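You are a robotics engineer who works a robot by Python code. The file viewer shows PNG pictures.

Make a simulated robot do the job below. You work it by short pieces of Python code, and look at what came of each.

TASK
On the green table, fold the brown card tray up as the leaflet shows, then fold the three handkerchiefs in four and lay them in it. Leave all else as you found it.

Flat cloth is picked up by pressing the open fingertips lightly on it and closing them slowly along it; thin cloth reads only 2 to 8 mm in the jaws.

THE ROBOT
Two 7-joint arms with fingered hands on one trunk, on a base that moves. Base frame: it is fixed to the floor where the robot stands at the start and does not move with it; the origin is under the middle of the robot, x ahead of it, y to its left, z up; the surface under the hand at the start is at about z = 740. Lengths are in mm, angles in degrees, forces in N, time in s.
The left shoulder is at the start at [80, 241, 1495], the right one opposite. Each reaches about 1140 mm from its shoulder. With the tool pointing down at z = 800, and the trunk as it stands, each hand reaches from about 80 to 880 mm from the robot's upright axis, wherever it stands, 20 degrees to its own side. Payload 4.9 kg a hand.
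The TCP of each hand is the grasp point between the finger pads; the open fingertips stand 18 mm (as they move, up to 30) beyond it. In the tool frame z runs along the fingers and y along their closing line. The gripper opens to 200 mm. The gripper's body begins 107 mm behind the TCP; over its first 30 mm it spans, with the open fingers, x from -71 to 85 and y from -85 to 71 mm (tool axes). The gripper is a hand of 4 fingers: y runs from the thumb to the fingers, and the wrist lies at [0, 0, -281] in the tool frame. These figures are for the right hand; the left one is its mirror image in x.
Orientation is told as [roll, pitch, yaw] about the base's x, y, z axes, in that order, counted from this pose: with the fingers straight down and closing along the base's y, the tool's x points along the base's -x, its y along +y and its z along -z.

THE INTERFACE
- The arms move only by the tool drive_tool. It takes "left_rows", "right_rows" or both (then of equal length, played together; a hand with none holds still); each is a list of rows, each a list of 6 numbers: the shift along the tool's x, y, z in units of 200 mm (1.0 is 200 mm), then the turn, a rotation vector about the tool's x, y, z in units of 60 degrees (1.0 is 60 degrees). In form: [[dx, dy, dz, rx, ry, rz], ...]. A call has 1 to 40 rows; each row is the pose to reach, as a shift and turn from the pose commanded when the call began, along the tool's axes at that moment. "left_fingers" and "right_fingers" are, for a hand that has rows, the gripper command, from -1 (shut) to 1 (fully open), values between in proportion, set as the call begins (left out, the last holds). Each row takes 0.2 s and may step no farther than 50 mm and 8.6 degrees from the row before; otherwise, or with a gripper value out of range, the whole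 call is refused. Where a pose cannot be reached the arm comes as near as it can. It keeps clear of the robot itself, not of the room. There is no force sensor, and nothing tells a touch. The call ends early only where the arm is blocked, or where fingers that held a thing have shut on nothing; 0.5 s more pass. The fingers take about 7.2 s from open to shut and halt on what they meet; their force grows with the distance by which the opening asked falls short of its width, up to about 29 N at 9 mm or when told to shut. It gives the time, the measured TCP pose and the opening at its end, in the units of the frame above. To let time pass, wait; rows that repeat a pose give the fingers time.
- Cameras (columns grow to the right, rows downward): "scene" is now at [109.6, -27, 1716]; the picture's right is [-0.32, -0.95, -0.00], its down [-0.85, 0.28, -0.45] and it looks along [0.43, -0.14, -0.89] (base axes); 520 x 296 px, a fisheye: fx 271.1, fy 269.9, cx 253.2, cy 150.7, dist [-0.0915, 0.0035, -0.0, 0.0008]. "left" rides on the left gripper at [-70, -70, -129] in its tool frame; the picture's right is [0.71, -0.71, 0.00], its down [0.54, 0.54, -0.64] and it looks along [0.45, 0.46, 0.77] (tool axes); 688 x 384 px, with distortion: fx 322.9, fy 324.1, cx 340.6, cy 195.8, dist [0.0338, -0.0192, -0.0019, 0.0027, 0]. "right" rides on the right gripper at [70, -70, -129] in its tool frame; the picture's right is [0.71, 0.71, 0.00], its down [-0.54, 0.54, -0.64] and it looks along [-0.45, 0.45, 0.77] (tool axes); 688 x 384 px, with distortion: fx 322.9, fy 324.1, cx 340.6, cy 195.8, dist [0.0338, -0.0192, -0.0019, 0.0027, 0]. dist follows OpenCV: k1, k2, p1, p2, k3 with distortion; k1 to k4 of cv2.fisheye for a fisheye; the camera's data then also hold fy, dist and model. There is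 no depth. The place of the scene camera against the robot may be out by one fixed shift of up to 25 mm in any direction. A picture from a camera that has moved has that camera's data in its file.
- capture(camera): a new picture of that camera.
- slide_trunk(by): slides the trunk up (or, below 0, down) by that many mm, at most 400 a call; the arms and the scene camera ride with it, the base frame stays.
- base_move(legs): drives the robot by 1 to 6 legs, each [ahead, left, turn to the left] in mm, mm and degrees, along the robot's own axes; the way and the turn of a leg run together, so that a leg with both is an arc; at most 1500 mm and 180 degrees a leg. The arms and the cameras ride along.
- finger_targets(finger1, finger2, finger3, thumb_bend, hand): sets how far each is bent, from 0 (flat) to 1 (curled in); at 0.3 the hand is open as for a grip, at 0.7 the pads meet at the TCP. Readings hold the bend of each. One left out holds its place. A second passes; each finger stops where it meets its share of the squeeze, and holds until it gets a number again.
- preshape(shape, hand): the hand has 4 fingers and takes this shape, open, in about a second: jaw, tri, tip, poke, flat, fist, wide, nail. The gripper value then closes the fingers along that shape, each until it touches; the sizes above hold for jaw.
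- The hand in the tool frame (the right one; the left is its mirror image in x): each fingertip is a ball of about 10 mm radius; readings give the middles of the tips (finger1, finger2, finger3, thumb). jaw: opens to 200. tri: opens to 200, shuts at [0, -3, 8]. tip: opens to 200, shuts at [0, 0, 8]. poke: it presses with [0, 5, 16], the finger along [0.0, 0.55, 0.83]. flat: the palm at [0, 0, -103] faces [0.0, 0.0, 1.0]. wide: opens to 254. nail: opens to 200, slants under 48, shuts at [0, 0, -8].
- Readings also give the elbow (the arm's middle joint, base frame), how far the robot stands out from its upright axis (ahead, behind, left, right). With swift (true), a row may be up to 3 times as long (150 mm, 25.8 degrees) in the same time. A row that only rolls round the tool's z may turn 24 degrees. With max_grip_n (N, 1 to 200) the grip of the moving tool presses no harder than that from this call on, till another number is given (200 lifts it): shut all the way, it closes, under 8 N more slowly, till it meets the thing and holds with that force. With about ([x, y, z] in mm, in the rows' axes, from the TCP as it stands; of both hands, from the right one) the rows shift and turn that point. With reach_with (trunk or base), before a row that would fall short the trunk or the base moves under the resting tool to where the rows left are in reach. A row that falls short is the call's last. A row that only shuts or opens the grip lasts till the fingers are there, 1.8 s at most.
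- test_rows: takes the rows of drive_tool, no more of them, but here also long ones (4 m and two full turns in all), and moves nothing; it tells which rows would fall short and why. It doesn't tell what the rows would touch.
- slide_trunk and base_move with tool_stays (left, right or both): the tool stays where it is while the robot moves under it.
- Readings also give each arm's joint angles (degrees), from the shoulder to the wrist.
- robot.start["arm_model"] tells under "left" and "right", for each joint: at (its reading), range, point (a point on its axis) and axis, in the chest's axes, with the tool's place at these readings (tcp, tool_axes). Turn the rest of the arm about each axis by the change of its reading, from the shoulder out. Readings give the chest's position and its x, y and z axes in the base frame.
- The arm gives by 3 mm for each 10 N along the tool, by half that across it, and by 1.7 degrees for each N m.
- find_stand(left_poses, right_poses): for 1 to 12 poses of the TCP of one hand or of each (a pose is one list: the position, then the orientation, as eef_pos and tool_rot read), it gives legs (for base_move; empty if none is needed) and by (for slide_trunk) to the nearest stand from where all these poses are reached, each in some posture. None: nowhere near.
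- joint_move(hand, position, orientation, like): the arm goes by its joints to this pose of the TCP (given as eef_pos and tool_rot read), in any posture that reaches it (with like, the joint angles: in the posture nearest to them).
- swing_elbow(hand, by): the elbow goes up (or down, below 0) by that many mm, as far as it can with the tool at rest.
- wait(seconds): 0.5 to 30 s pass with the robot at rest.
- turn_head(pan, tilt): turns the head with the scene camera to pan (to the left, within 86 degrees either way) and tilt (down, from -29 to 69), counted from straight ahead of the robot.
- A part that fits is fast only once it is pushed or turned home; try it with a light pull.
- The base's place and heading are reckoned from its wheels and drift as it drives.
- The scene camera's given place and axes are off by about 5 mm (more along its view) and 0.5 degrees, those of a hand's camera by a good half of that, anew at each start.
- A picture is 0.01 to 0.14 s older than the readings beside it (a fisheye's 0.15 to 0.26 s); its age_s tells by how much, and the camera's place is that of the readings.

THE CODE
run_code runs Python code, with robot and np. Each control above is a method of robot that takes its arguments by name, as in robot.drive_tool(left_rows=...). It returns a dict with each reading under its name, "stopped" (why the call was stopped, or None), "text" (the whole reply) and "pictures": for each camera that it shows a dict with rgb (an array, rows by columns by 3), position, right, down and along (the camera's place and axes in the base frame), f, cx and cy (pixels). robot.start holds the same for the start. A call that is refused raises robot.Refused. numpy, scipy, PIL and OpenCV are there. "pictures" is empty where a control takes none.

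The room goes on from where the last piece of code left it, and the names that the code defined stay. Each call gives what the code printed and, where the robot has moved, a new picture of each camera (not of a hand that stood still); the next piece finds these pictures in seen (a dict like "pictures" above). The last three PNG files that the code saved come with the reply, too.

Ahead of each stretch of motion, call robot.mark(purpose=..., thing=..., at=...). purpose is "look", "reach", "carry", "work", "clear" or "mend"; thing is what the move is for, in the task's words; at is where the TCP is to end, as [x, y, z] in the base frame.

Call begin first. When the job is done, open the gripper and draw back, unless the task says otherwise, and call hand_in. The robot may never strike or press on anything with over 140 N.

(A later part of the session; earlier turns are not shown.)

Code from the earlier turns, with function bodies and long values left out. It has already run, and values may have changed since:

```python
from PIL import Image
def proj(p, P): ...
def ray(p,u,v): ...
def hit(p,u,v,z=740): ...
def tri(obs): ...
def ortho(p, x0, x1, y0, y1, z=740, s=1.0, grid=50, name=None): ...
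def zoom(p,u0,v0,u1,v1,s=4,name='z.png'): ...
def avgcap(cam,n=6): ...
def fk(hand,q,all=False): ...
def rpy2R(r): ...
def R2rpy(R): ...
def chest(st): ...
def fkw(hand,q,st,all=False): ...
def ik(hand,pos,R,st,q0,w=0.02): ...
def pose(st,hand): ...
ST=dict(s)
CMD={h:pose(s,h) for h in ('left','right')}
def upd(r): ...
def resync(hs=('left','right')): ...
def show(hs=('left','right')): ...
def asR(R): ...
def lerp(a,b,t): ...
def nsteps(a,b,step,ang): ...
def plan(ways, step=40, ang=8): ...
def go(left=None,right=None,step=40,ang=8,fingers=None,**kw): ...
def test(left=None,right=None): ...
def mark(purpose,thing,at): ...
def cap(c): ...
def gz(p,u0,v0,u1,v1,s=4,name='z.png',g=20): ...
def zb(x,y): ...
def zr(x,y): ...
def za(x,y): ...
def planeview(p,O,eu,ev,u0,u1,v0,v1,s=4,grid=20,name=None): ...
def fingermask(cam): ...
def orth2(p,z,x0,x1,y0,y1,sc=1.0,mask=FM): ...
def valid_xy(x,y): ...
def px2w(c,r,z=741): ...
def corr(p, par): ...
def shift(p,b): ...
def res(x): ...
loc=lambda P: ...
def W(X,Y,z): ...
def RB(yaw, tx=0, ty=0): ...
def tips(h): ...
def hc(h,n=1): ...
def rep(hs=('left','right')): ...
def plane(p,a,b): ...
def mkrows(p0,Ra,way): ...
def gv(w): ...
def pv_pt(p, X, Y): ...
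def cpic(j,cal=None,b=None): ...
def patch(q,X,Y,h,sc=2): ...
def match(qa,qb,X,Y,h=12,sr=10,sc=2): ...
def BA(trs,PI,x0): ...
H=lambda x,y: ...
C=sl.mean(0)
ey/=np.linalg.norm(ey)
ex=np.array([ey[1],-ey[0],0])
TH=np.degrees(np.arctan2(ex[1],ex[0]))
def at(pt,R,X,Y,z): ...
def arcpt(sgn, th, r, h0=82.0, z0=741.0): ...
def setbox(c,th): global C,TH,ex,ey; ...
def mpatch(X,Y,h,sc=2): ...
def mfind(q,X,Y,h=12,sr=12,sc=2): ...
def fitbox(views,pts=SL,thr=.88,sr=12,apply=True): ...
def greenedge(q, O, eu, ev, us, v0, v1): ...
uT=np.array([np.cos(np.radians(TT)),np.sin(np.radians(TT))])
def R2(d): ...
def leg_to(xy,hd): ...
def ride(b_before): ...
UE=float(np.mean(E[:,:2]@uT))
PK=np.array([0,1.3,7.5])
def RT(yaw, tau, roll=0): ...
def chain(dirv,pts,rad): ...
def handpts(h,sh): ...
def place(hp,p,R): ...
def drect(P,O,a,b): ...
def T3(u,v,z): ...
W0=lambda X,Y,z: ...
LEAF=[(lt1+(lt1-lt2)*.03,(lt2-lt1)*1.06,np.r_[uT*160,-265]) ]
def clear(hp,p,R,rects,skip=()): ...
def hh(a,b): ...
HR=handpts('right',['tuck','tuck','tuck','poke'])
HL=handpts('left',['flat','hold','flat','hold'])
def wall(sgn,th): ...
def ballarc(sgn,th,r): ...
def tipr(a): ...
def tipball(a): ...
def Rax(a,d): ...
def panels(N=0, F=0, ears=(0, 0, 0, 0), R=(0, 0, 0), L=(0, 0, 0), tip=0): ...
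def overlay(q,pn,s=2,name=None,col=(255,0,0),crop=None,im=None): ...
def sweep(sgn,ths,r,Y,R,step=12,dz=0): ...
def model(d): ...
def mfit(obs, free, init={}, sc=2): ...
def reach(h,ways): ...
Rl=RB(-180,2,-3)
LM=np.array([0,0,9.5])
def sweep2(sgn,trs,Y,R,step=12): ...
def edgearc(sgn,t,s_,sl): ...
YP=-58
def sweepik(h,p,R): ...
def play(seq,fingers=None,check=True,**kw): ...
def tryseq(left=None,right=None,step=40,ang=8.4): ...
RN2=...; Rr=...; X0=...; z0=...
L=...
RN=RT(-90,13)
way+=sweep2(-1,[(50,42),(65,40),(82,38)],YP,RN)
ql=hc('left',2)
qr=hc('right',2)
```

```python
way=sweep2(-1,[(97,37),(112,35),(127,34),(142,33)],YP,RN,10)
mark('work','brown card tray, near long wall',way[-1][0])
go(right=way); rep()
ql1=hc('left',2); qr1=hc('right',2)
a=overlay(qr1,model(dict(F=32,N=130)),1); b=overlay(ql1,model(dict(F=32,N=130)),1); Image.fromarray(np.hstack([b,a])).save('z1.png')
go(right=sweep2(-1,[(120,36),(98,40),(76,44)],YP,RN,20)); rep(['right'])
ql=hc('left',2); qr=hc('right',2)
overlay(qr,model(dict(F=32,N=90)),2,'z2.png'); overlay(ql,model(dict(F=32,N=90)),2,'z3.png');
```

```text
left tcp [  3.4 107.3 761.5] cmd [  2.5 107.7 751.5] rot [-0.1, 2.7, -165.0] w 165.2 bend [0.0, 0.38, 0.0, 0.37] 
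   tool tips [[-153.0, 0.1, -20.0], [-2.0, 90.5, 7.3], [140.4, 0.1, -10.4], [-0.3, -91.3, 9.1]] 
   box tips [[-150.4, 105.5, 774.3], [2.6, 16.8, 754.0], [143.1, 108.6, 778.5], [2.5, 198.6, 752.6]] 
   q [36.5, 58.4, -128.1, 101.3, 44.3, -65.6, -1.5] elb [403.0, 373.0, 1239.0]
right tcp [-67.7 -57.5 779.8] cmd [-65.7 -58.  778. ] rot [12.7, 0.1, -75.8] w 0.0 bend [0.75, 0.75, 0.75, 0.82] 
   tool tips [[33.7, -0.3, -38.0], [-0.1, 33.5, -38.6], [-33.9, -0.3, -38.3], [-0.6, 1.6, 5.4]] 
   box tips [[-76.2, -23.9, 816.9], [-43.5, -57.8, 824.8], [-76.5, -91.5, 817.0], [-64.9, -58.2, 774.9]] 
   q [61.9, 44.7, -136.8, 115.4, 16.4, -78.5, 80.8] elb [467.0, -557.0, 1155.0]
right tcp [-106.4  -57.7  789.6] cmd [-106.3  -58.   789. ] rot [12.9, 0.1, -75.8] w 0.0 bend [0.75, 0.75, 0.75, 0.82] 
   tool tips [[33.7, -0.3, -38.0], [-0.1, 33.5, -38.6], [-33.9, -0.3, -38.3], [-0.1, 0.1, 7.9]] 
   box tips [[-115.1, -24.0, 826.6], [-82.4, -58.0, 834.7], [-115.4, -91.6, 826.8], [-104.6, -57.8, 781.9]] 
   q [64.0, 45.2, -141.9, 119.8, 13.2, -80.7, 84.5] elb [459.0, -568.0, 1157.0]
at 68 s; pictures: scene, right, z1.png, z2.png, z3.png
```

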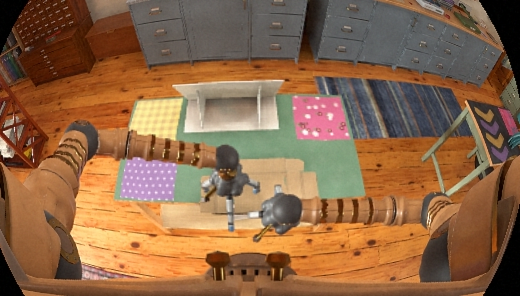

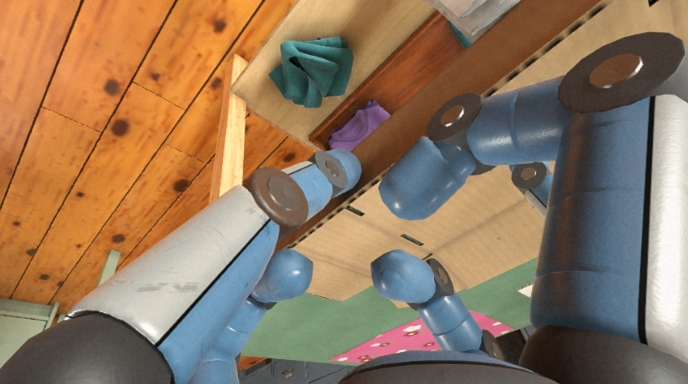

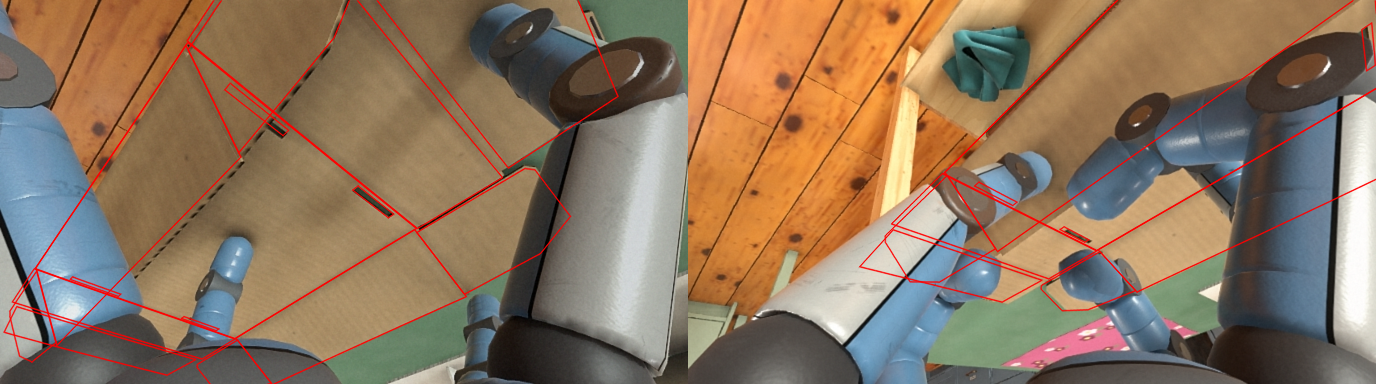

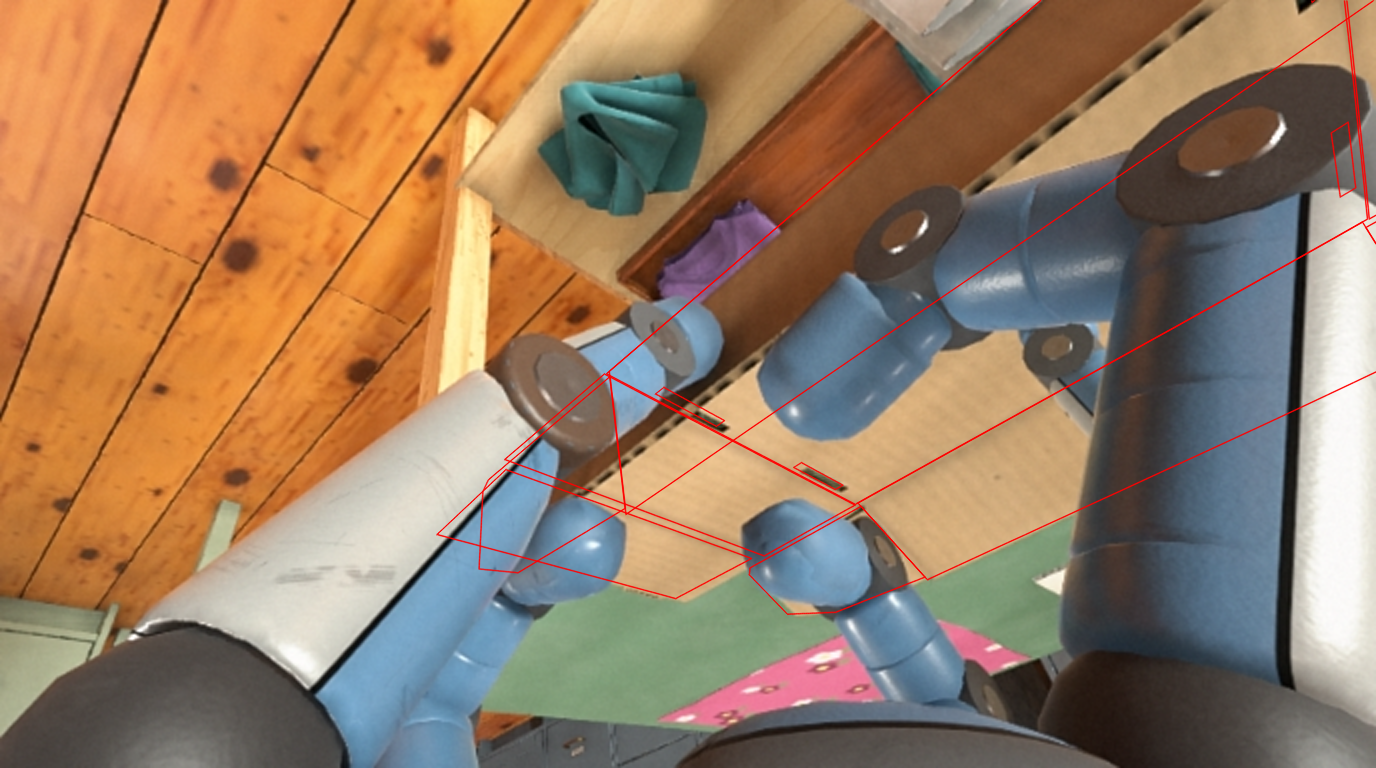

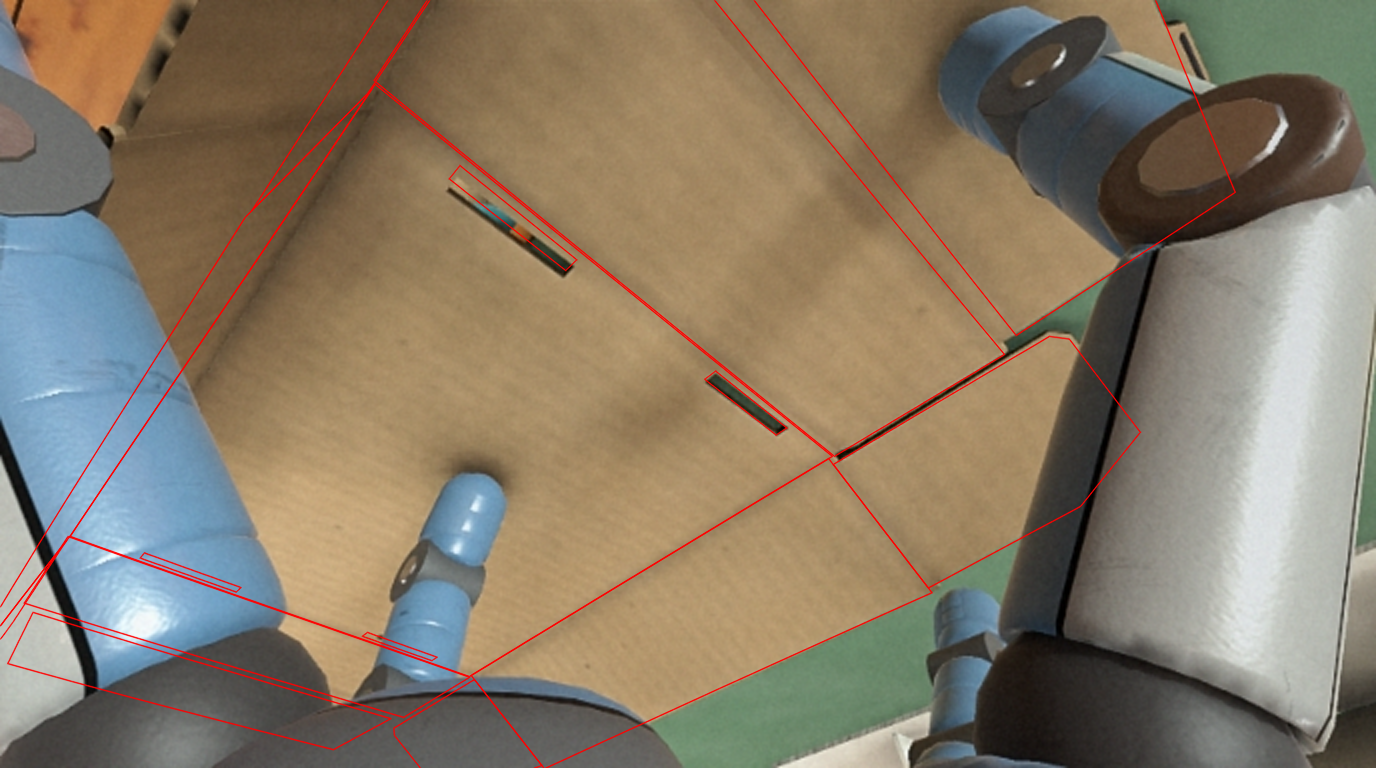

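```python
mark('clear','brown card tray, near long wall',at(PK,RT(-90,8),-133,YP,772))
go(right=[(at(PK,RT(-90,8),-133,YP,772),RT(-90,8),15)]); rep(['right'])
ql=hc('left',2); qr=hc('right',2)
overlay(qr,model(dict(F=32,N=60)),2,'z2.png'); overlay(ql,model(dict(F=32,N=60)),2,'z3.png');
```

```text
right tcp [-135.3  -57.5  779.7] cmd [-135.3  -58.   779.2] rot [8.0, 0.2, -75.8] w 0.0 bend [0.75, 0.75, 0.75, 0.82] 
   tool tips [[33.7, -0.3, -38.0], [-0.1, 33.5, -38.6], [-33.9, -0.3, -38.3], [-0.1, 0.1, 7.9]] 
   box tips [[-140.8, -23.9, 817.4], [-107.5, -57.9, 822.6], [-141.1, -91.5, 817.5], [-134.1, -57.6, 771.9]] 
   q [64.6, 44.9, -143.0, 119.4, 17.3, -80.6, 83.9] elb [455.0, -568.0, 1155.0]
at 69 s; pictures: scene, right, z2.png, z3.png
```

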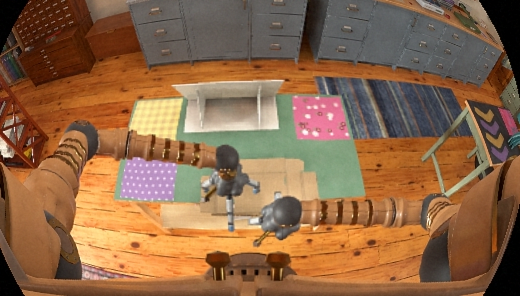

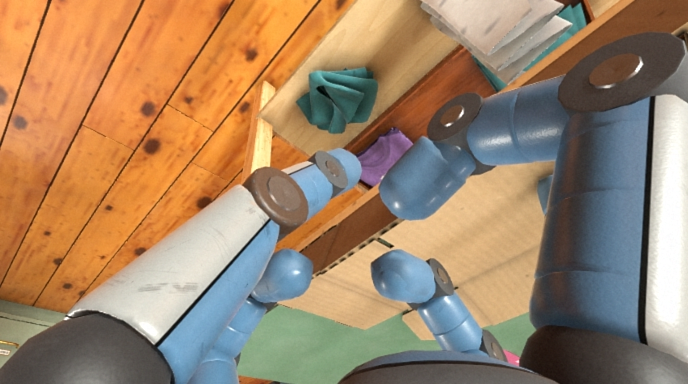

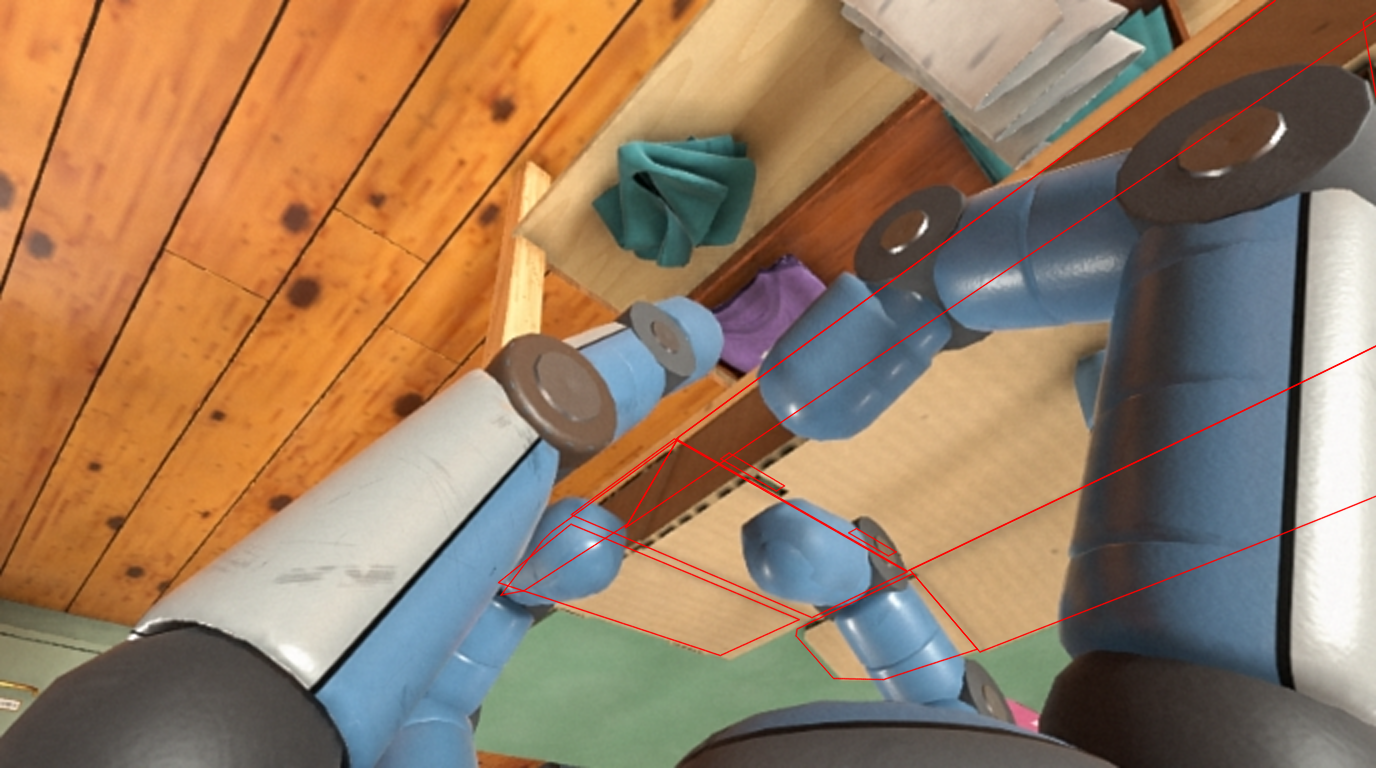

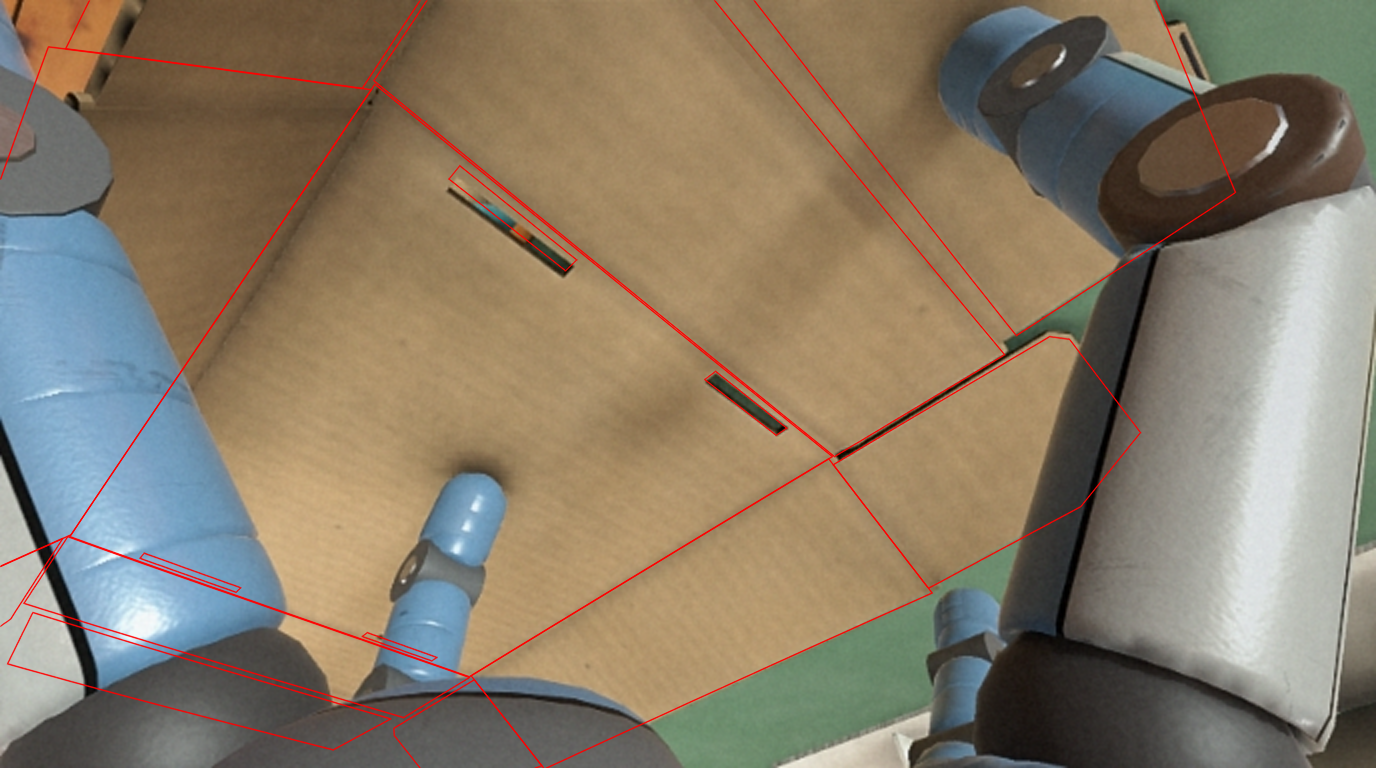

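```python
ob=[(ql,('m','s43102',1,2),(783,432)),(ql,('m','s43102',0,3),(711,377)),(ql,('m','s-43102',1,2),(570,272)),(ql,('m','s-43102',0,3),(452,185)),(ql,('Le',2),(1005,348)),
    (qr,('m','s-43-102',1,2),(783,492)),(qr,('Ri',2),(725,658))]
d0=mfit(ob,['x','y','yaw'])
d=mfit([(ql,('N',2),(92,104)),(qr,('N',1,2),(740,484))],['N'],{**d0,'N':68})
d=mfit([(ql,('F',2),(932,593)),(ql,('F',1,2),(650,720)),(qr,('F',1),(982,653))],['F'],{**d,'F':30})
mfit([(ql1,('N',2),(245,162)),(ql1,('N',1,2),(140,270))],['N'],{**d0,'N':130},sc=1)
```

```text
{'x': 2.2, 'y': -1.0, 'yaw': 0.8} res 1.5
{'x': 2.2, 'y': -1.0, 'yaw': 0.8, 'N': 66.3} res 0.7
{'x': 2.2, 'y': -1.0, 'yaw': 0.8, 'N': 66.3, 'F': 31.8} res 1.2
{'x': 2.2, 'y': -1.0, 'yaw': 0.8, 'N': 132.8} res 0.4
at 69 s; pictures: none, as the robot has not moved
```

```python
setbox(C+d0['x']*ex+d0['y']*ey,TH+d0['yaw'])
RN=RT(-90,8)
way=sweep2(-1,[(70,47),(95,44),(120,41),(140,38),(155,37),(166,36)],YP,RN,20)
print(hh(place(HR,*way[-1][:2]),place(HL,*pose(ST,'left'))))
mark('work','brown card tray, near long wall',way[-1][0])
go(right=way); rep(['right'])
ql1=hc('left',2); qr1=hc('right',2)
overlay(qr1,model(dict(F=32,N=158)),2,'z2.png'); overlay(ql1,model(dict(F=32,N=158)),2,'z3.png');
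```

```text
(np.float64(31.8), np.str_('f1'), np.str_('f2'))
right tcp [-59.2 -57.6 779.7] cmd [-52.1 -58.  768.6] rot [7.2, 0.1, -74.8] w 0.0 bend [0.75, 0.75, 0.75, 0.79] 
   tool tips [[33.7, -0.3, -38.0], [-0.1, 33.5, -38.6], [-33.9, -0.3, -38.3], [-0.1, 0.1, 7.9]] 
   box tips [[-64.3, -24.0, 817.4], [-30.8, -57.8, 822.2], [-64.3, -91.6, 817.6], [-58.1, -57.7, 771.9]] 
   q [59.8, 44.5, -131.2, 112.3, 25.4, -78.9, 74.6] elb [477.0, -548.0, 1157.0]
at 71 s; pictures: scene, right, z2.png, z3.png
```

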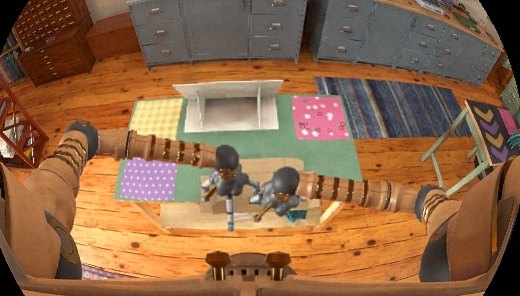

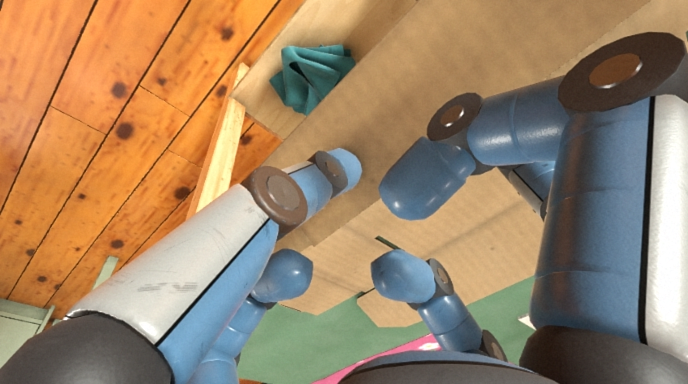

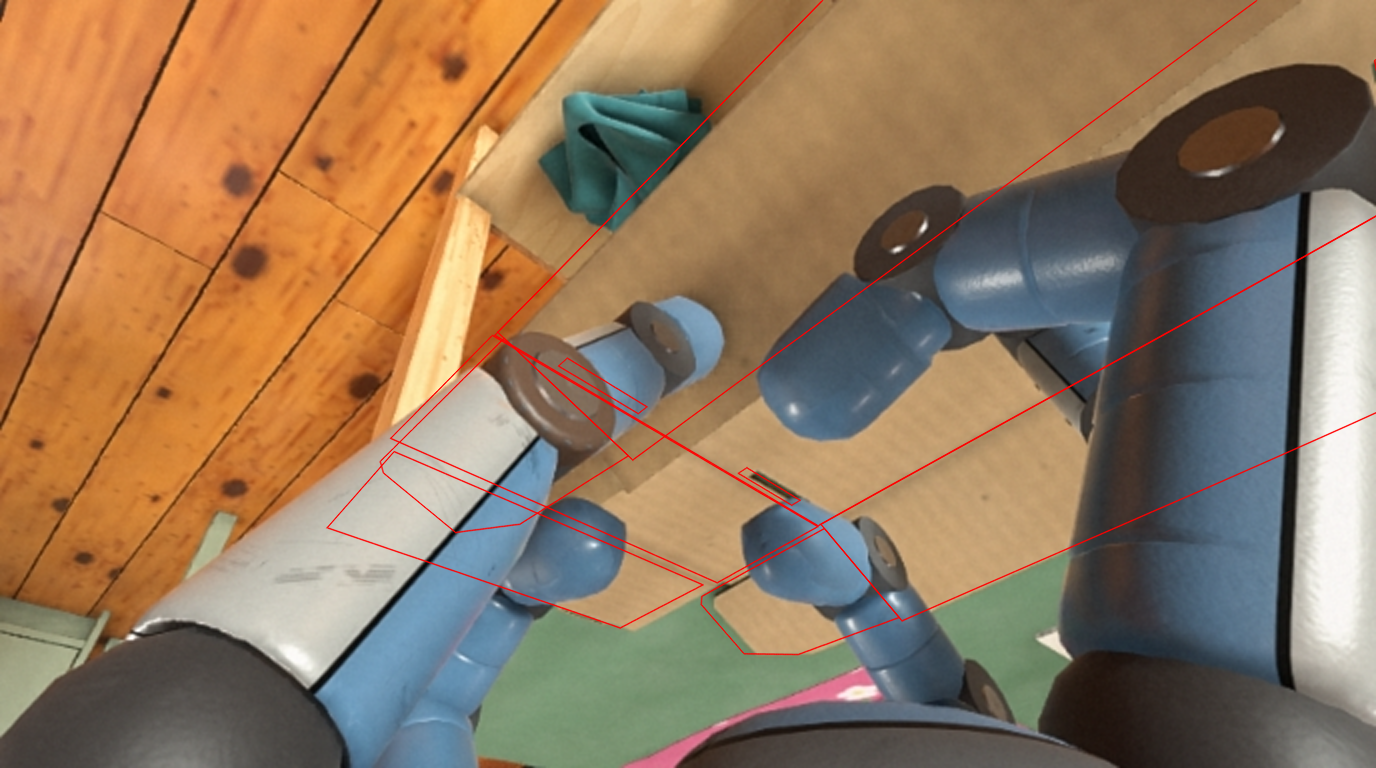

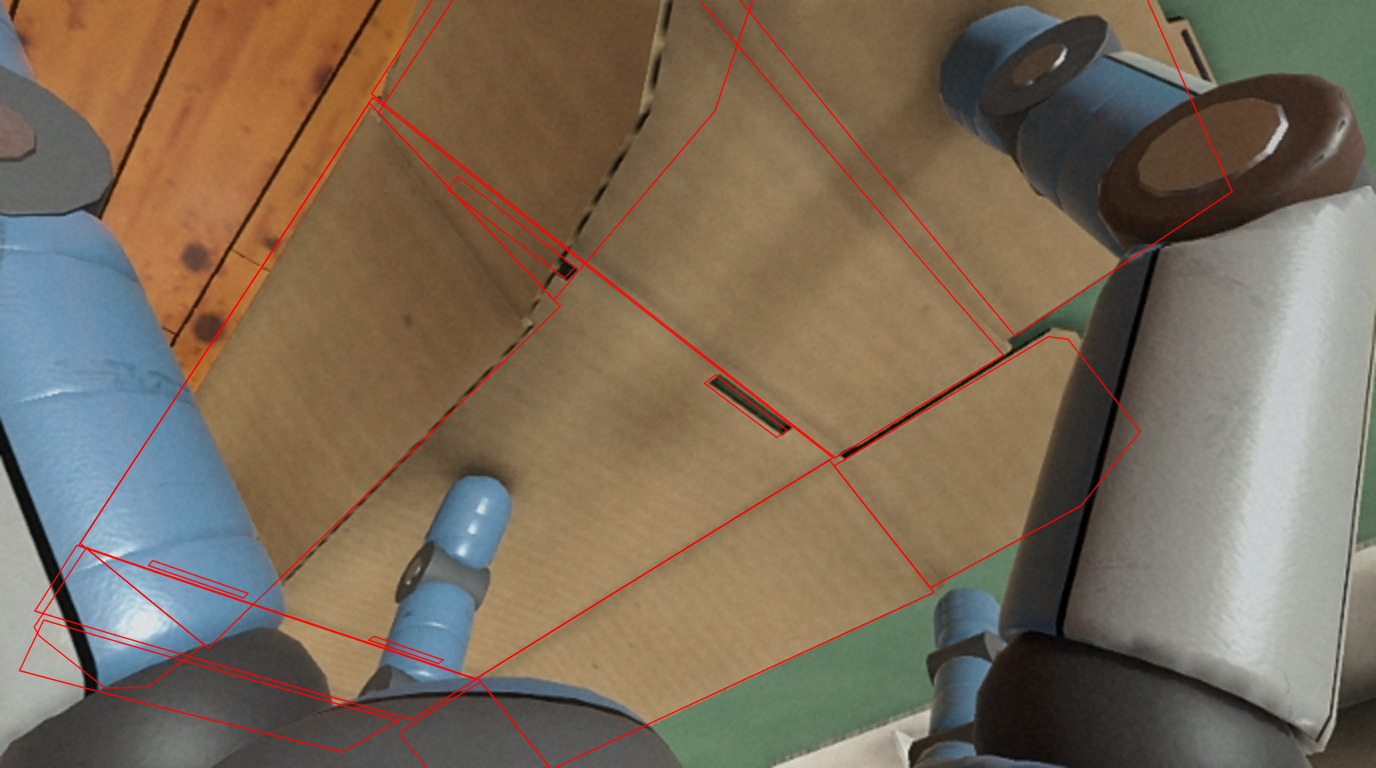

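```python
way=sweep2(-1,[(135,39),(110,42),(85,46)],YP,RN,20)+[(at(PK,RN,-122,YP,790),RN,20)]
mark('clear','brown card tray, near long wall',way[-1][0])
go(right=way); rep()
ql=hc('left',2); qr=hc('right',2)
overlay(qr,model(dict(F=32,N=71)),2,'z2.png'); overlay(ql,model(dict(F=32,N=71)),2,'z3.png');
mfit([(ql1,('N',2),(528,325)),(ql1,('N',1,2),(300,568))],['N'],{'N':140})
```

```text
left tcp [  3.1 108.3 761.5] cmd [  1.8 108.6 751.5] rot [0.0, 2.9, -164.7] w 165.6 bend [0.0, 0.38, 0.0, 0.37] 
   tool tips [[-153.0, 0.1, -20.0], [-0.2, 89.3, 7.7], [140.4, 0.1, -10.4], [-0.3, -91.3, 9.1]] 
   box tips [[-150.7, 107.9, 773.7], [3.4, 19.0, 753.8], [142.8, 108.4, 779.0], [3.1, 199.6, 752.4]] 
   q [36.6, 58.3, -128.1, 101.4, 43.9, -65.6, -1.1] elb [402.0, 373.0, 1238.0]
right tcp [-124.1  -57.3  797.6] cmd [-124.3  -58.   797.2] rot [8.0, 0.2, -75.0] w 0.0 bend [0.75, 0.75, 0.75, 0.81] 
   tool tips [[33.7, -0.3, -38.0], [-0.1, 33.5, -38.6], [-33.9, -0.3, -38.3], [-0.1, 0.1, 7.9]] 
   box tips [[-129.5, -23.7, 835.3], [-96.3, -57.6, 840.5], [-129.8, -91.3, 835.4], [-122.9, -57.3, 789.8]] 
   q [64.3, 45.8, -140.4, 121.0, 19.3, -82.0, 81.7] elb [460.0, -571.0, 1160.0]
{'N': 144.5} res 4.2
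at 73 s; pictures: scene, right, z2.png, z3.png
```

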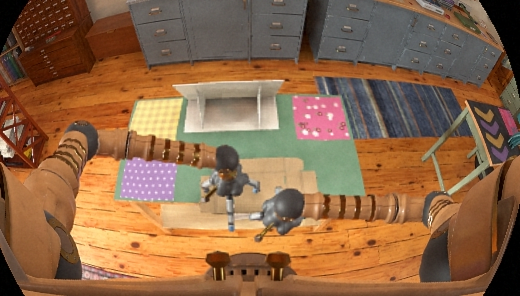

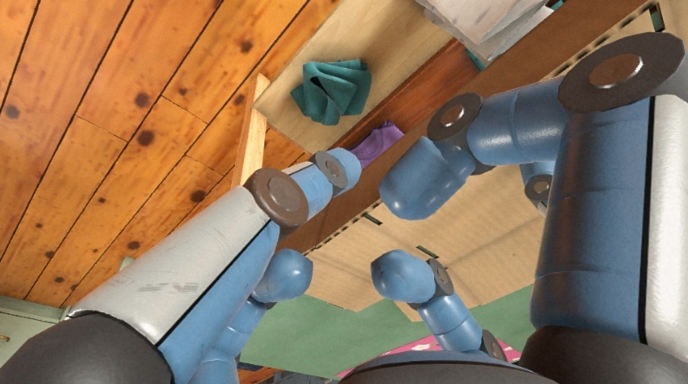

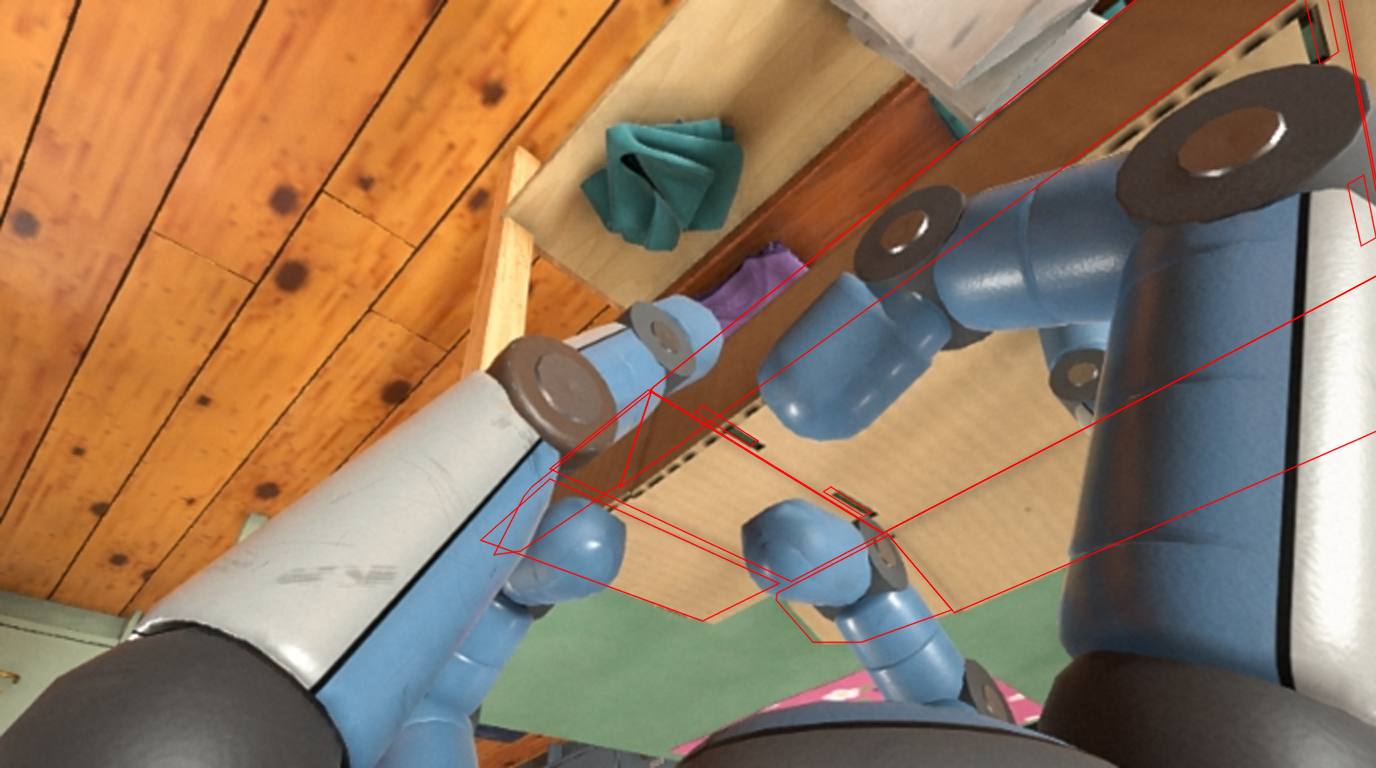

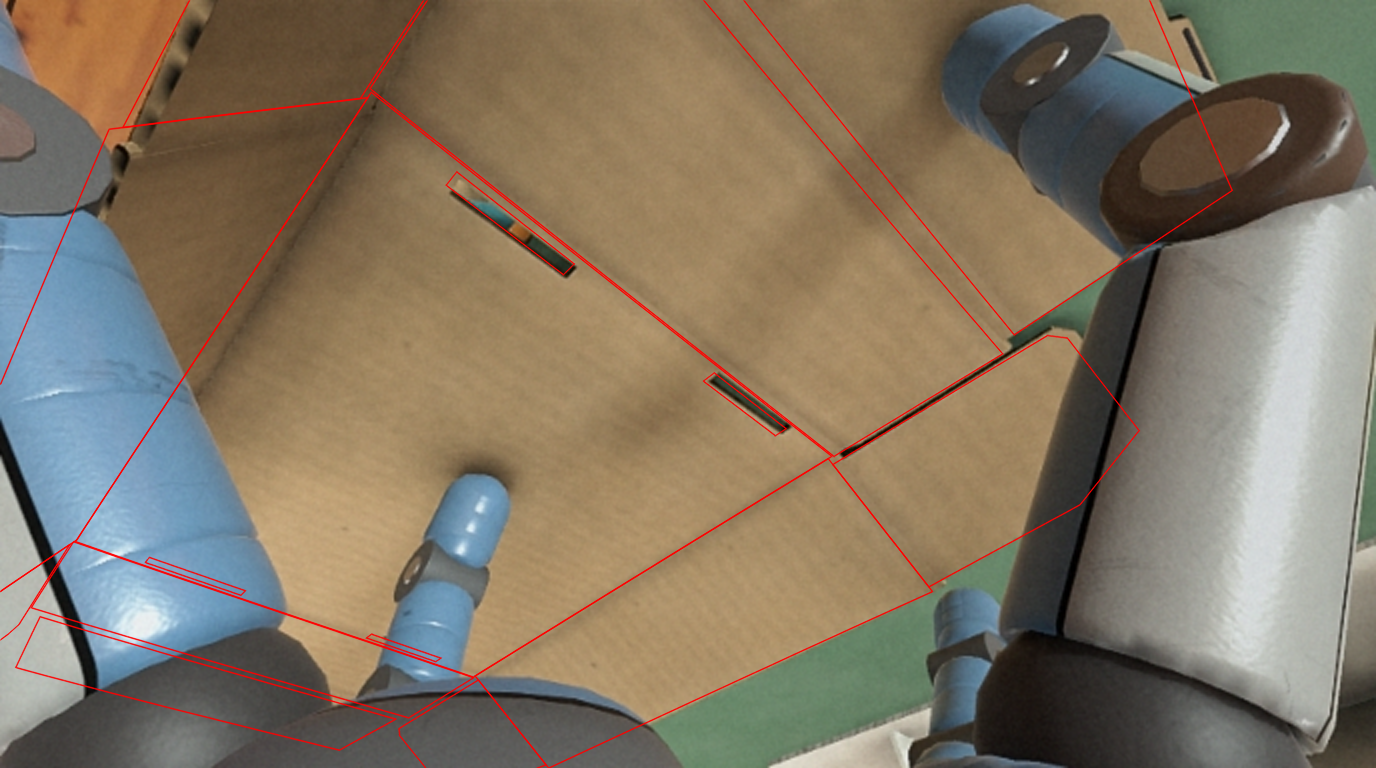

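```python
ob=[(ql,('m','s43102',1,2),(787,430)),(ql,('m','s43102',0,3),(714,377)),(ql,('m','s-43102',1,2),(572,273)),(ql,('m','s-43102',0,3),(454,188)),(ql,('Le',2),(1008,345)),
    (qr,('m','s-43-102',1,2),(762,447)),(qr,('m','s43-102',1,2),(875,515)),(qr,('Ri',2),(708,622))]
d0=mfit(ob,['x','y','yaw']); mfit([(ql,('N',2),(135,152)),(qr,('N',1,2),(700,450))],['N'],{**d0,'N':70})
setbox(C+d0['x']*ex+d0['y']*ey,TH+d0['yaw']); print('inside',C[:2]@uT-UE,TH)
RF=RT(75,14,5); YF=-62
X0,z0=edgearc(1,32,14,44)
Rr=[(at(PK,RN,-122,-75,822),RN),(at(PK,RT(-10,8),0,-150,830),RT(-10,8)),(at(PK,RF,150,-100,800),RF),(at(PK,RF,152,YF,757),RF),(at(PK,RF,X0+4,YF,z0-1),RF,15)]
seq=plan({'right':Rr},35,8.4); hl=place(HL,*pose(ST,'left'))
print(min(hh(place(HR,p,R),hl) for p,R in seq['right']),min(clear(HR,p,R,LEAF) for p,R in seq['right']),min(clear(HR,p,R,[wall(1,32),wall(-1,72)]) for p,R in seq['right']),X0,z0)
mark('reach','brown card tray, far long wall',Rr[-1][0])
go(right=Rr,step=35,ang=8.4); rep(['right'])
qr=hc('right',2); overlay(qr,model(dict(F=32,N=72)),2,'z2.png');
```

```text
{'x': 2.6, 'y': 0.6, 'yaw': 0.8} res 1.6
{'x': 2.6, 'y': 0.6, 'yaw': 0.8, 'N': 73.5} res 0.3
inside 40.749303907368756 16.000083012721205
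(np.float64(64.7), np.str_('f2'), np.str_('f2')) (np.float64(48.4), np.str_('body')) (np.float64(3.9), np.str_('th')) 127.56189716599462 753.9271129713109
right tcp [135.1 -62.7 759.8] cmd [134.6 -62.5 759.9] rot [13.9, 3.6, 87.5] w 0.0 bend [0.75, 0.75, 0.75, 0.81] 
   tool tips [[33.7, -0.3, -38.0], [-0.1, 33.5, -38.6], [-33.9, -0.3, -38.3], [-0.1, 0.1, 7.9]] 
   box tips [[134.1, -95.4, 798.7], [114.0, -52.5, 805.2], [155.6, -31.4, 794.7], [133.1, -62.4, 752.2]] 
   q [18.7, 67.6, -124.6, 65.9, 94.2, -58.7, -114.1] elb [658.0, -360.0, 1302.0]
at 78 s; pictures: scene, right, z2.png
```

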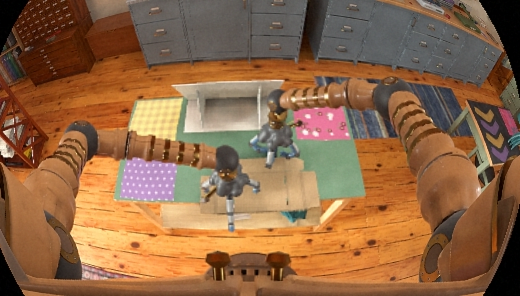

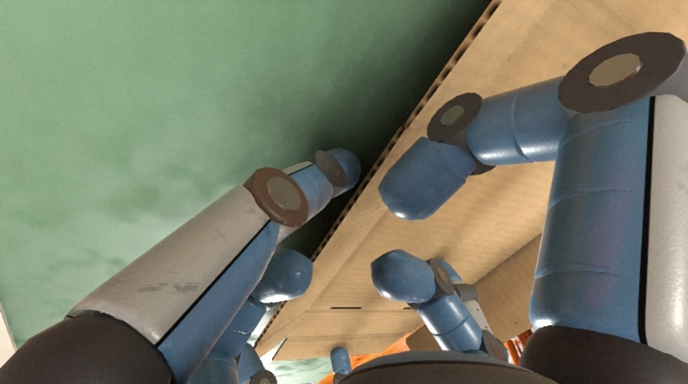

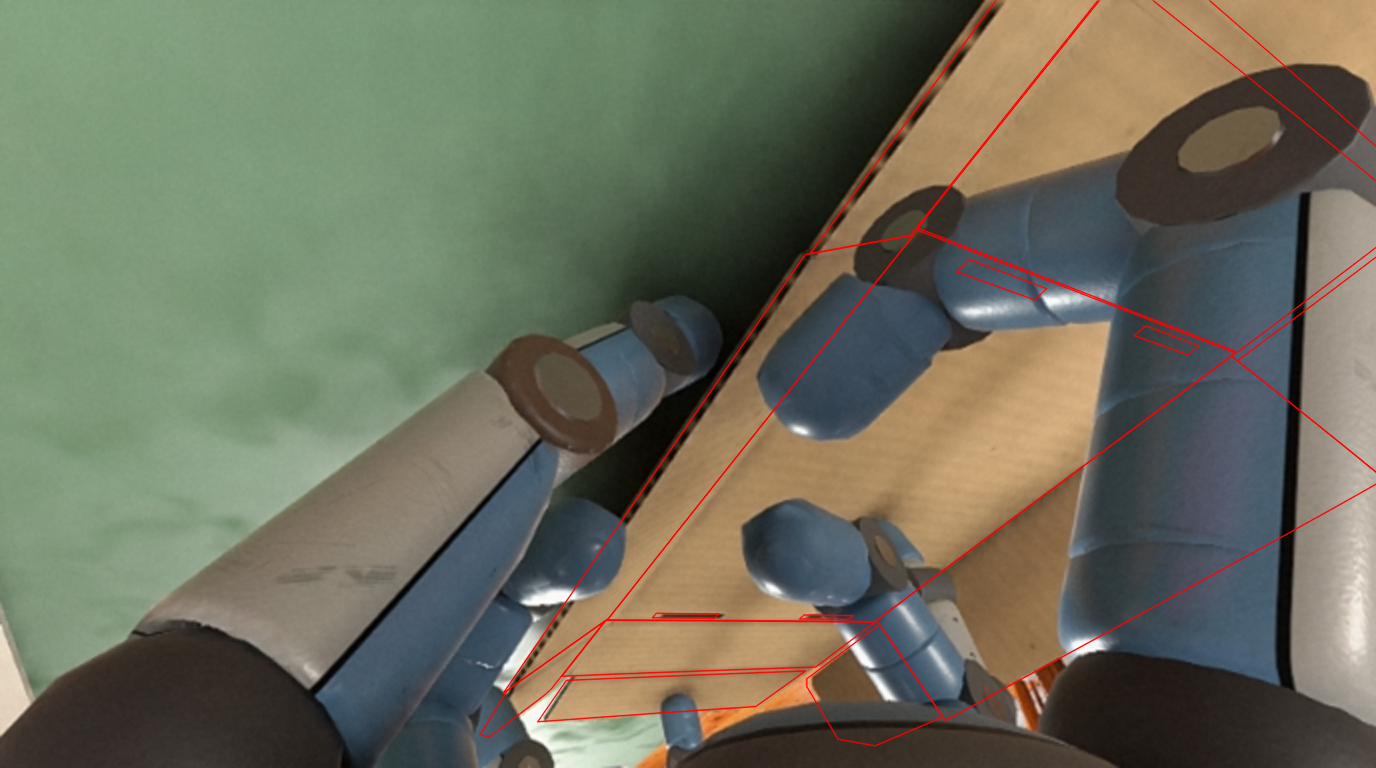

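```python
Rl=RB(-180-1.6,2,-6)
pl=CMD['left'][0]+CMD['left'][1]@LM
Rl=Rax(ey,-3)@CMD['left'][1]
way=[(at(PK,RF,X0-2,YF,z0+1),RF,10)]+sweep2(1,[(50,44),(65,42),(82,39),(97,37),(112,35),(127,34),(139,34),(149,34)],YF,RF,12)
L=[(pl-Rl@LM,Rl)]+[(None,None)]*(len(way)-1)
mark('work','brown card tray, far long wall',way[-1][0])
go(left=L,right=way); rep()
ql1=hc('left',2); qr1=hc('right',2)
a=overlay(qr1,model(dict(F=138,N=72)),1); b=overlay(ql1,model(dict(F=138,N=72)),1); Image.fromarray(np.hstack([b,a])).save('z1.png')
way=sweep2(1,[(125,38),(100,42),(78,46)],YF,RF,22)+[(at(PK,RF,124,-90,787),RF,25)]
mark('clear','brown card tray, far long wall',way[-1][0])
go(right=way)
ql=hc('left',2); qr=hc('right',2)
overlay(qr,model(dict(F=70,N=72)),2,'z2.png'); overlay(ql,model(dict(F=70,N=72)),2,'z3.png');
```

```text
left tcp [  0.5 107.3 761.8] cmd [  0.2 108.  751.4] rot [0.0, 5.7, -165.6] w 165.2 bend [0.0, 0.38, 0.0, 0.37] 
   tool tips [[-153.0, 0.1, -20.0], [-3.4, 89.3, 8.0], [140.4, 0.1, -10.4], [-0.3, -91.3, 9.1]] 
   box tips [[-153.6, 111.5, 766.5], [-4.5, 18.1, 753.5], [139.2, 103.3, 786.1], [3.7, 198.5, 752.7]] 
   q [37.0, 58.2, -129.5, 103.3, 39.4, -66.1, 1.4] elb [399.0, 375.0, 1236.0]
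right tcp [ 66.2 -64.2 778. ] cmd [ 61.6 -62.5 775.9] rot [13.4, 3.6, 87.4] w 0.0 bend [0.75, 0.75, 0.75, 0.82] 
   tool tips [[33.7, -0.3, -38.0], [-0.1, 33.5, -38.6], [-33.9, -0.3, -38.3], [-0.1, 0.1, 7.9]] 
   box tips [[64.8, -96.8, 816.9], [44.7, -53.9, 823.2], [86.4, -32.9, 813.0], [64.2, -64.0, 770.3]] 
   q [23.8, 71.4, -129.6, 82.7, 87.9, -55.2, -101.1] elb [667.0, -400.0, 1327.0]
at 82 s; pictures: scene, right, z1.png, z2.png, z3.png
```

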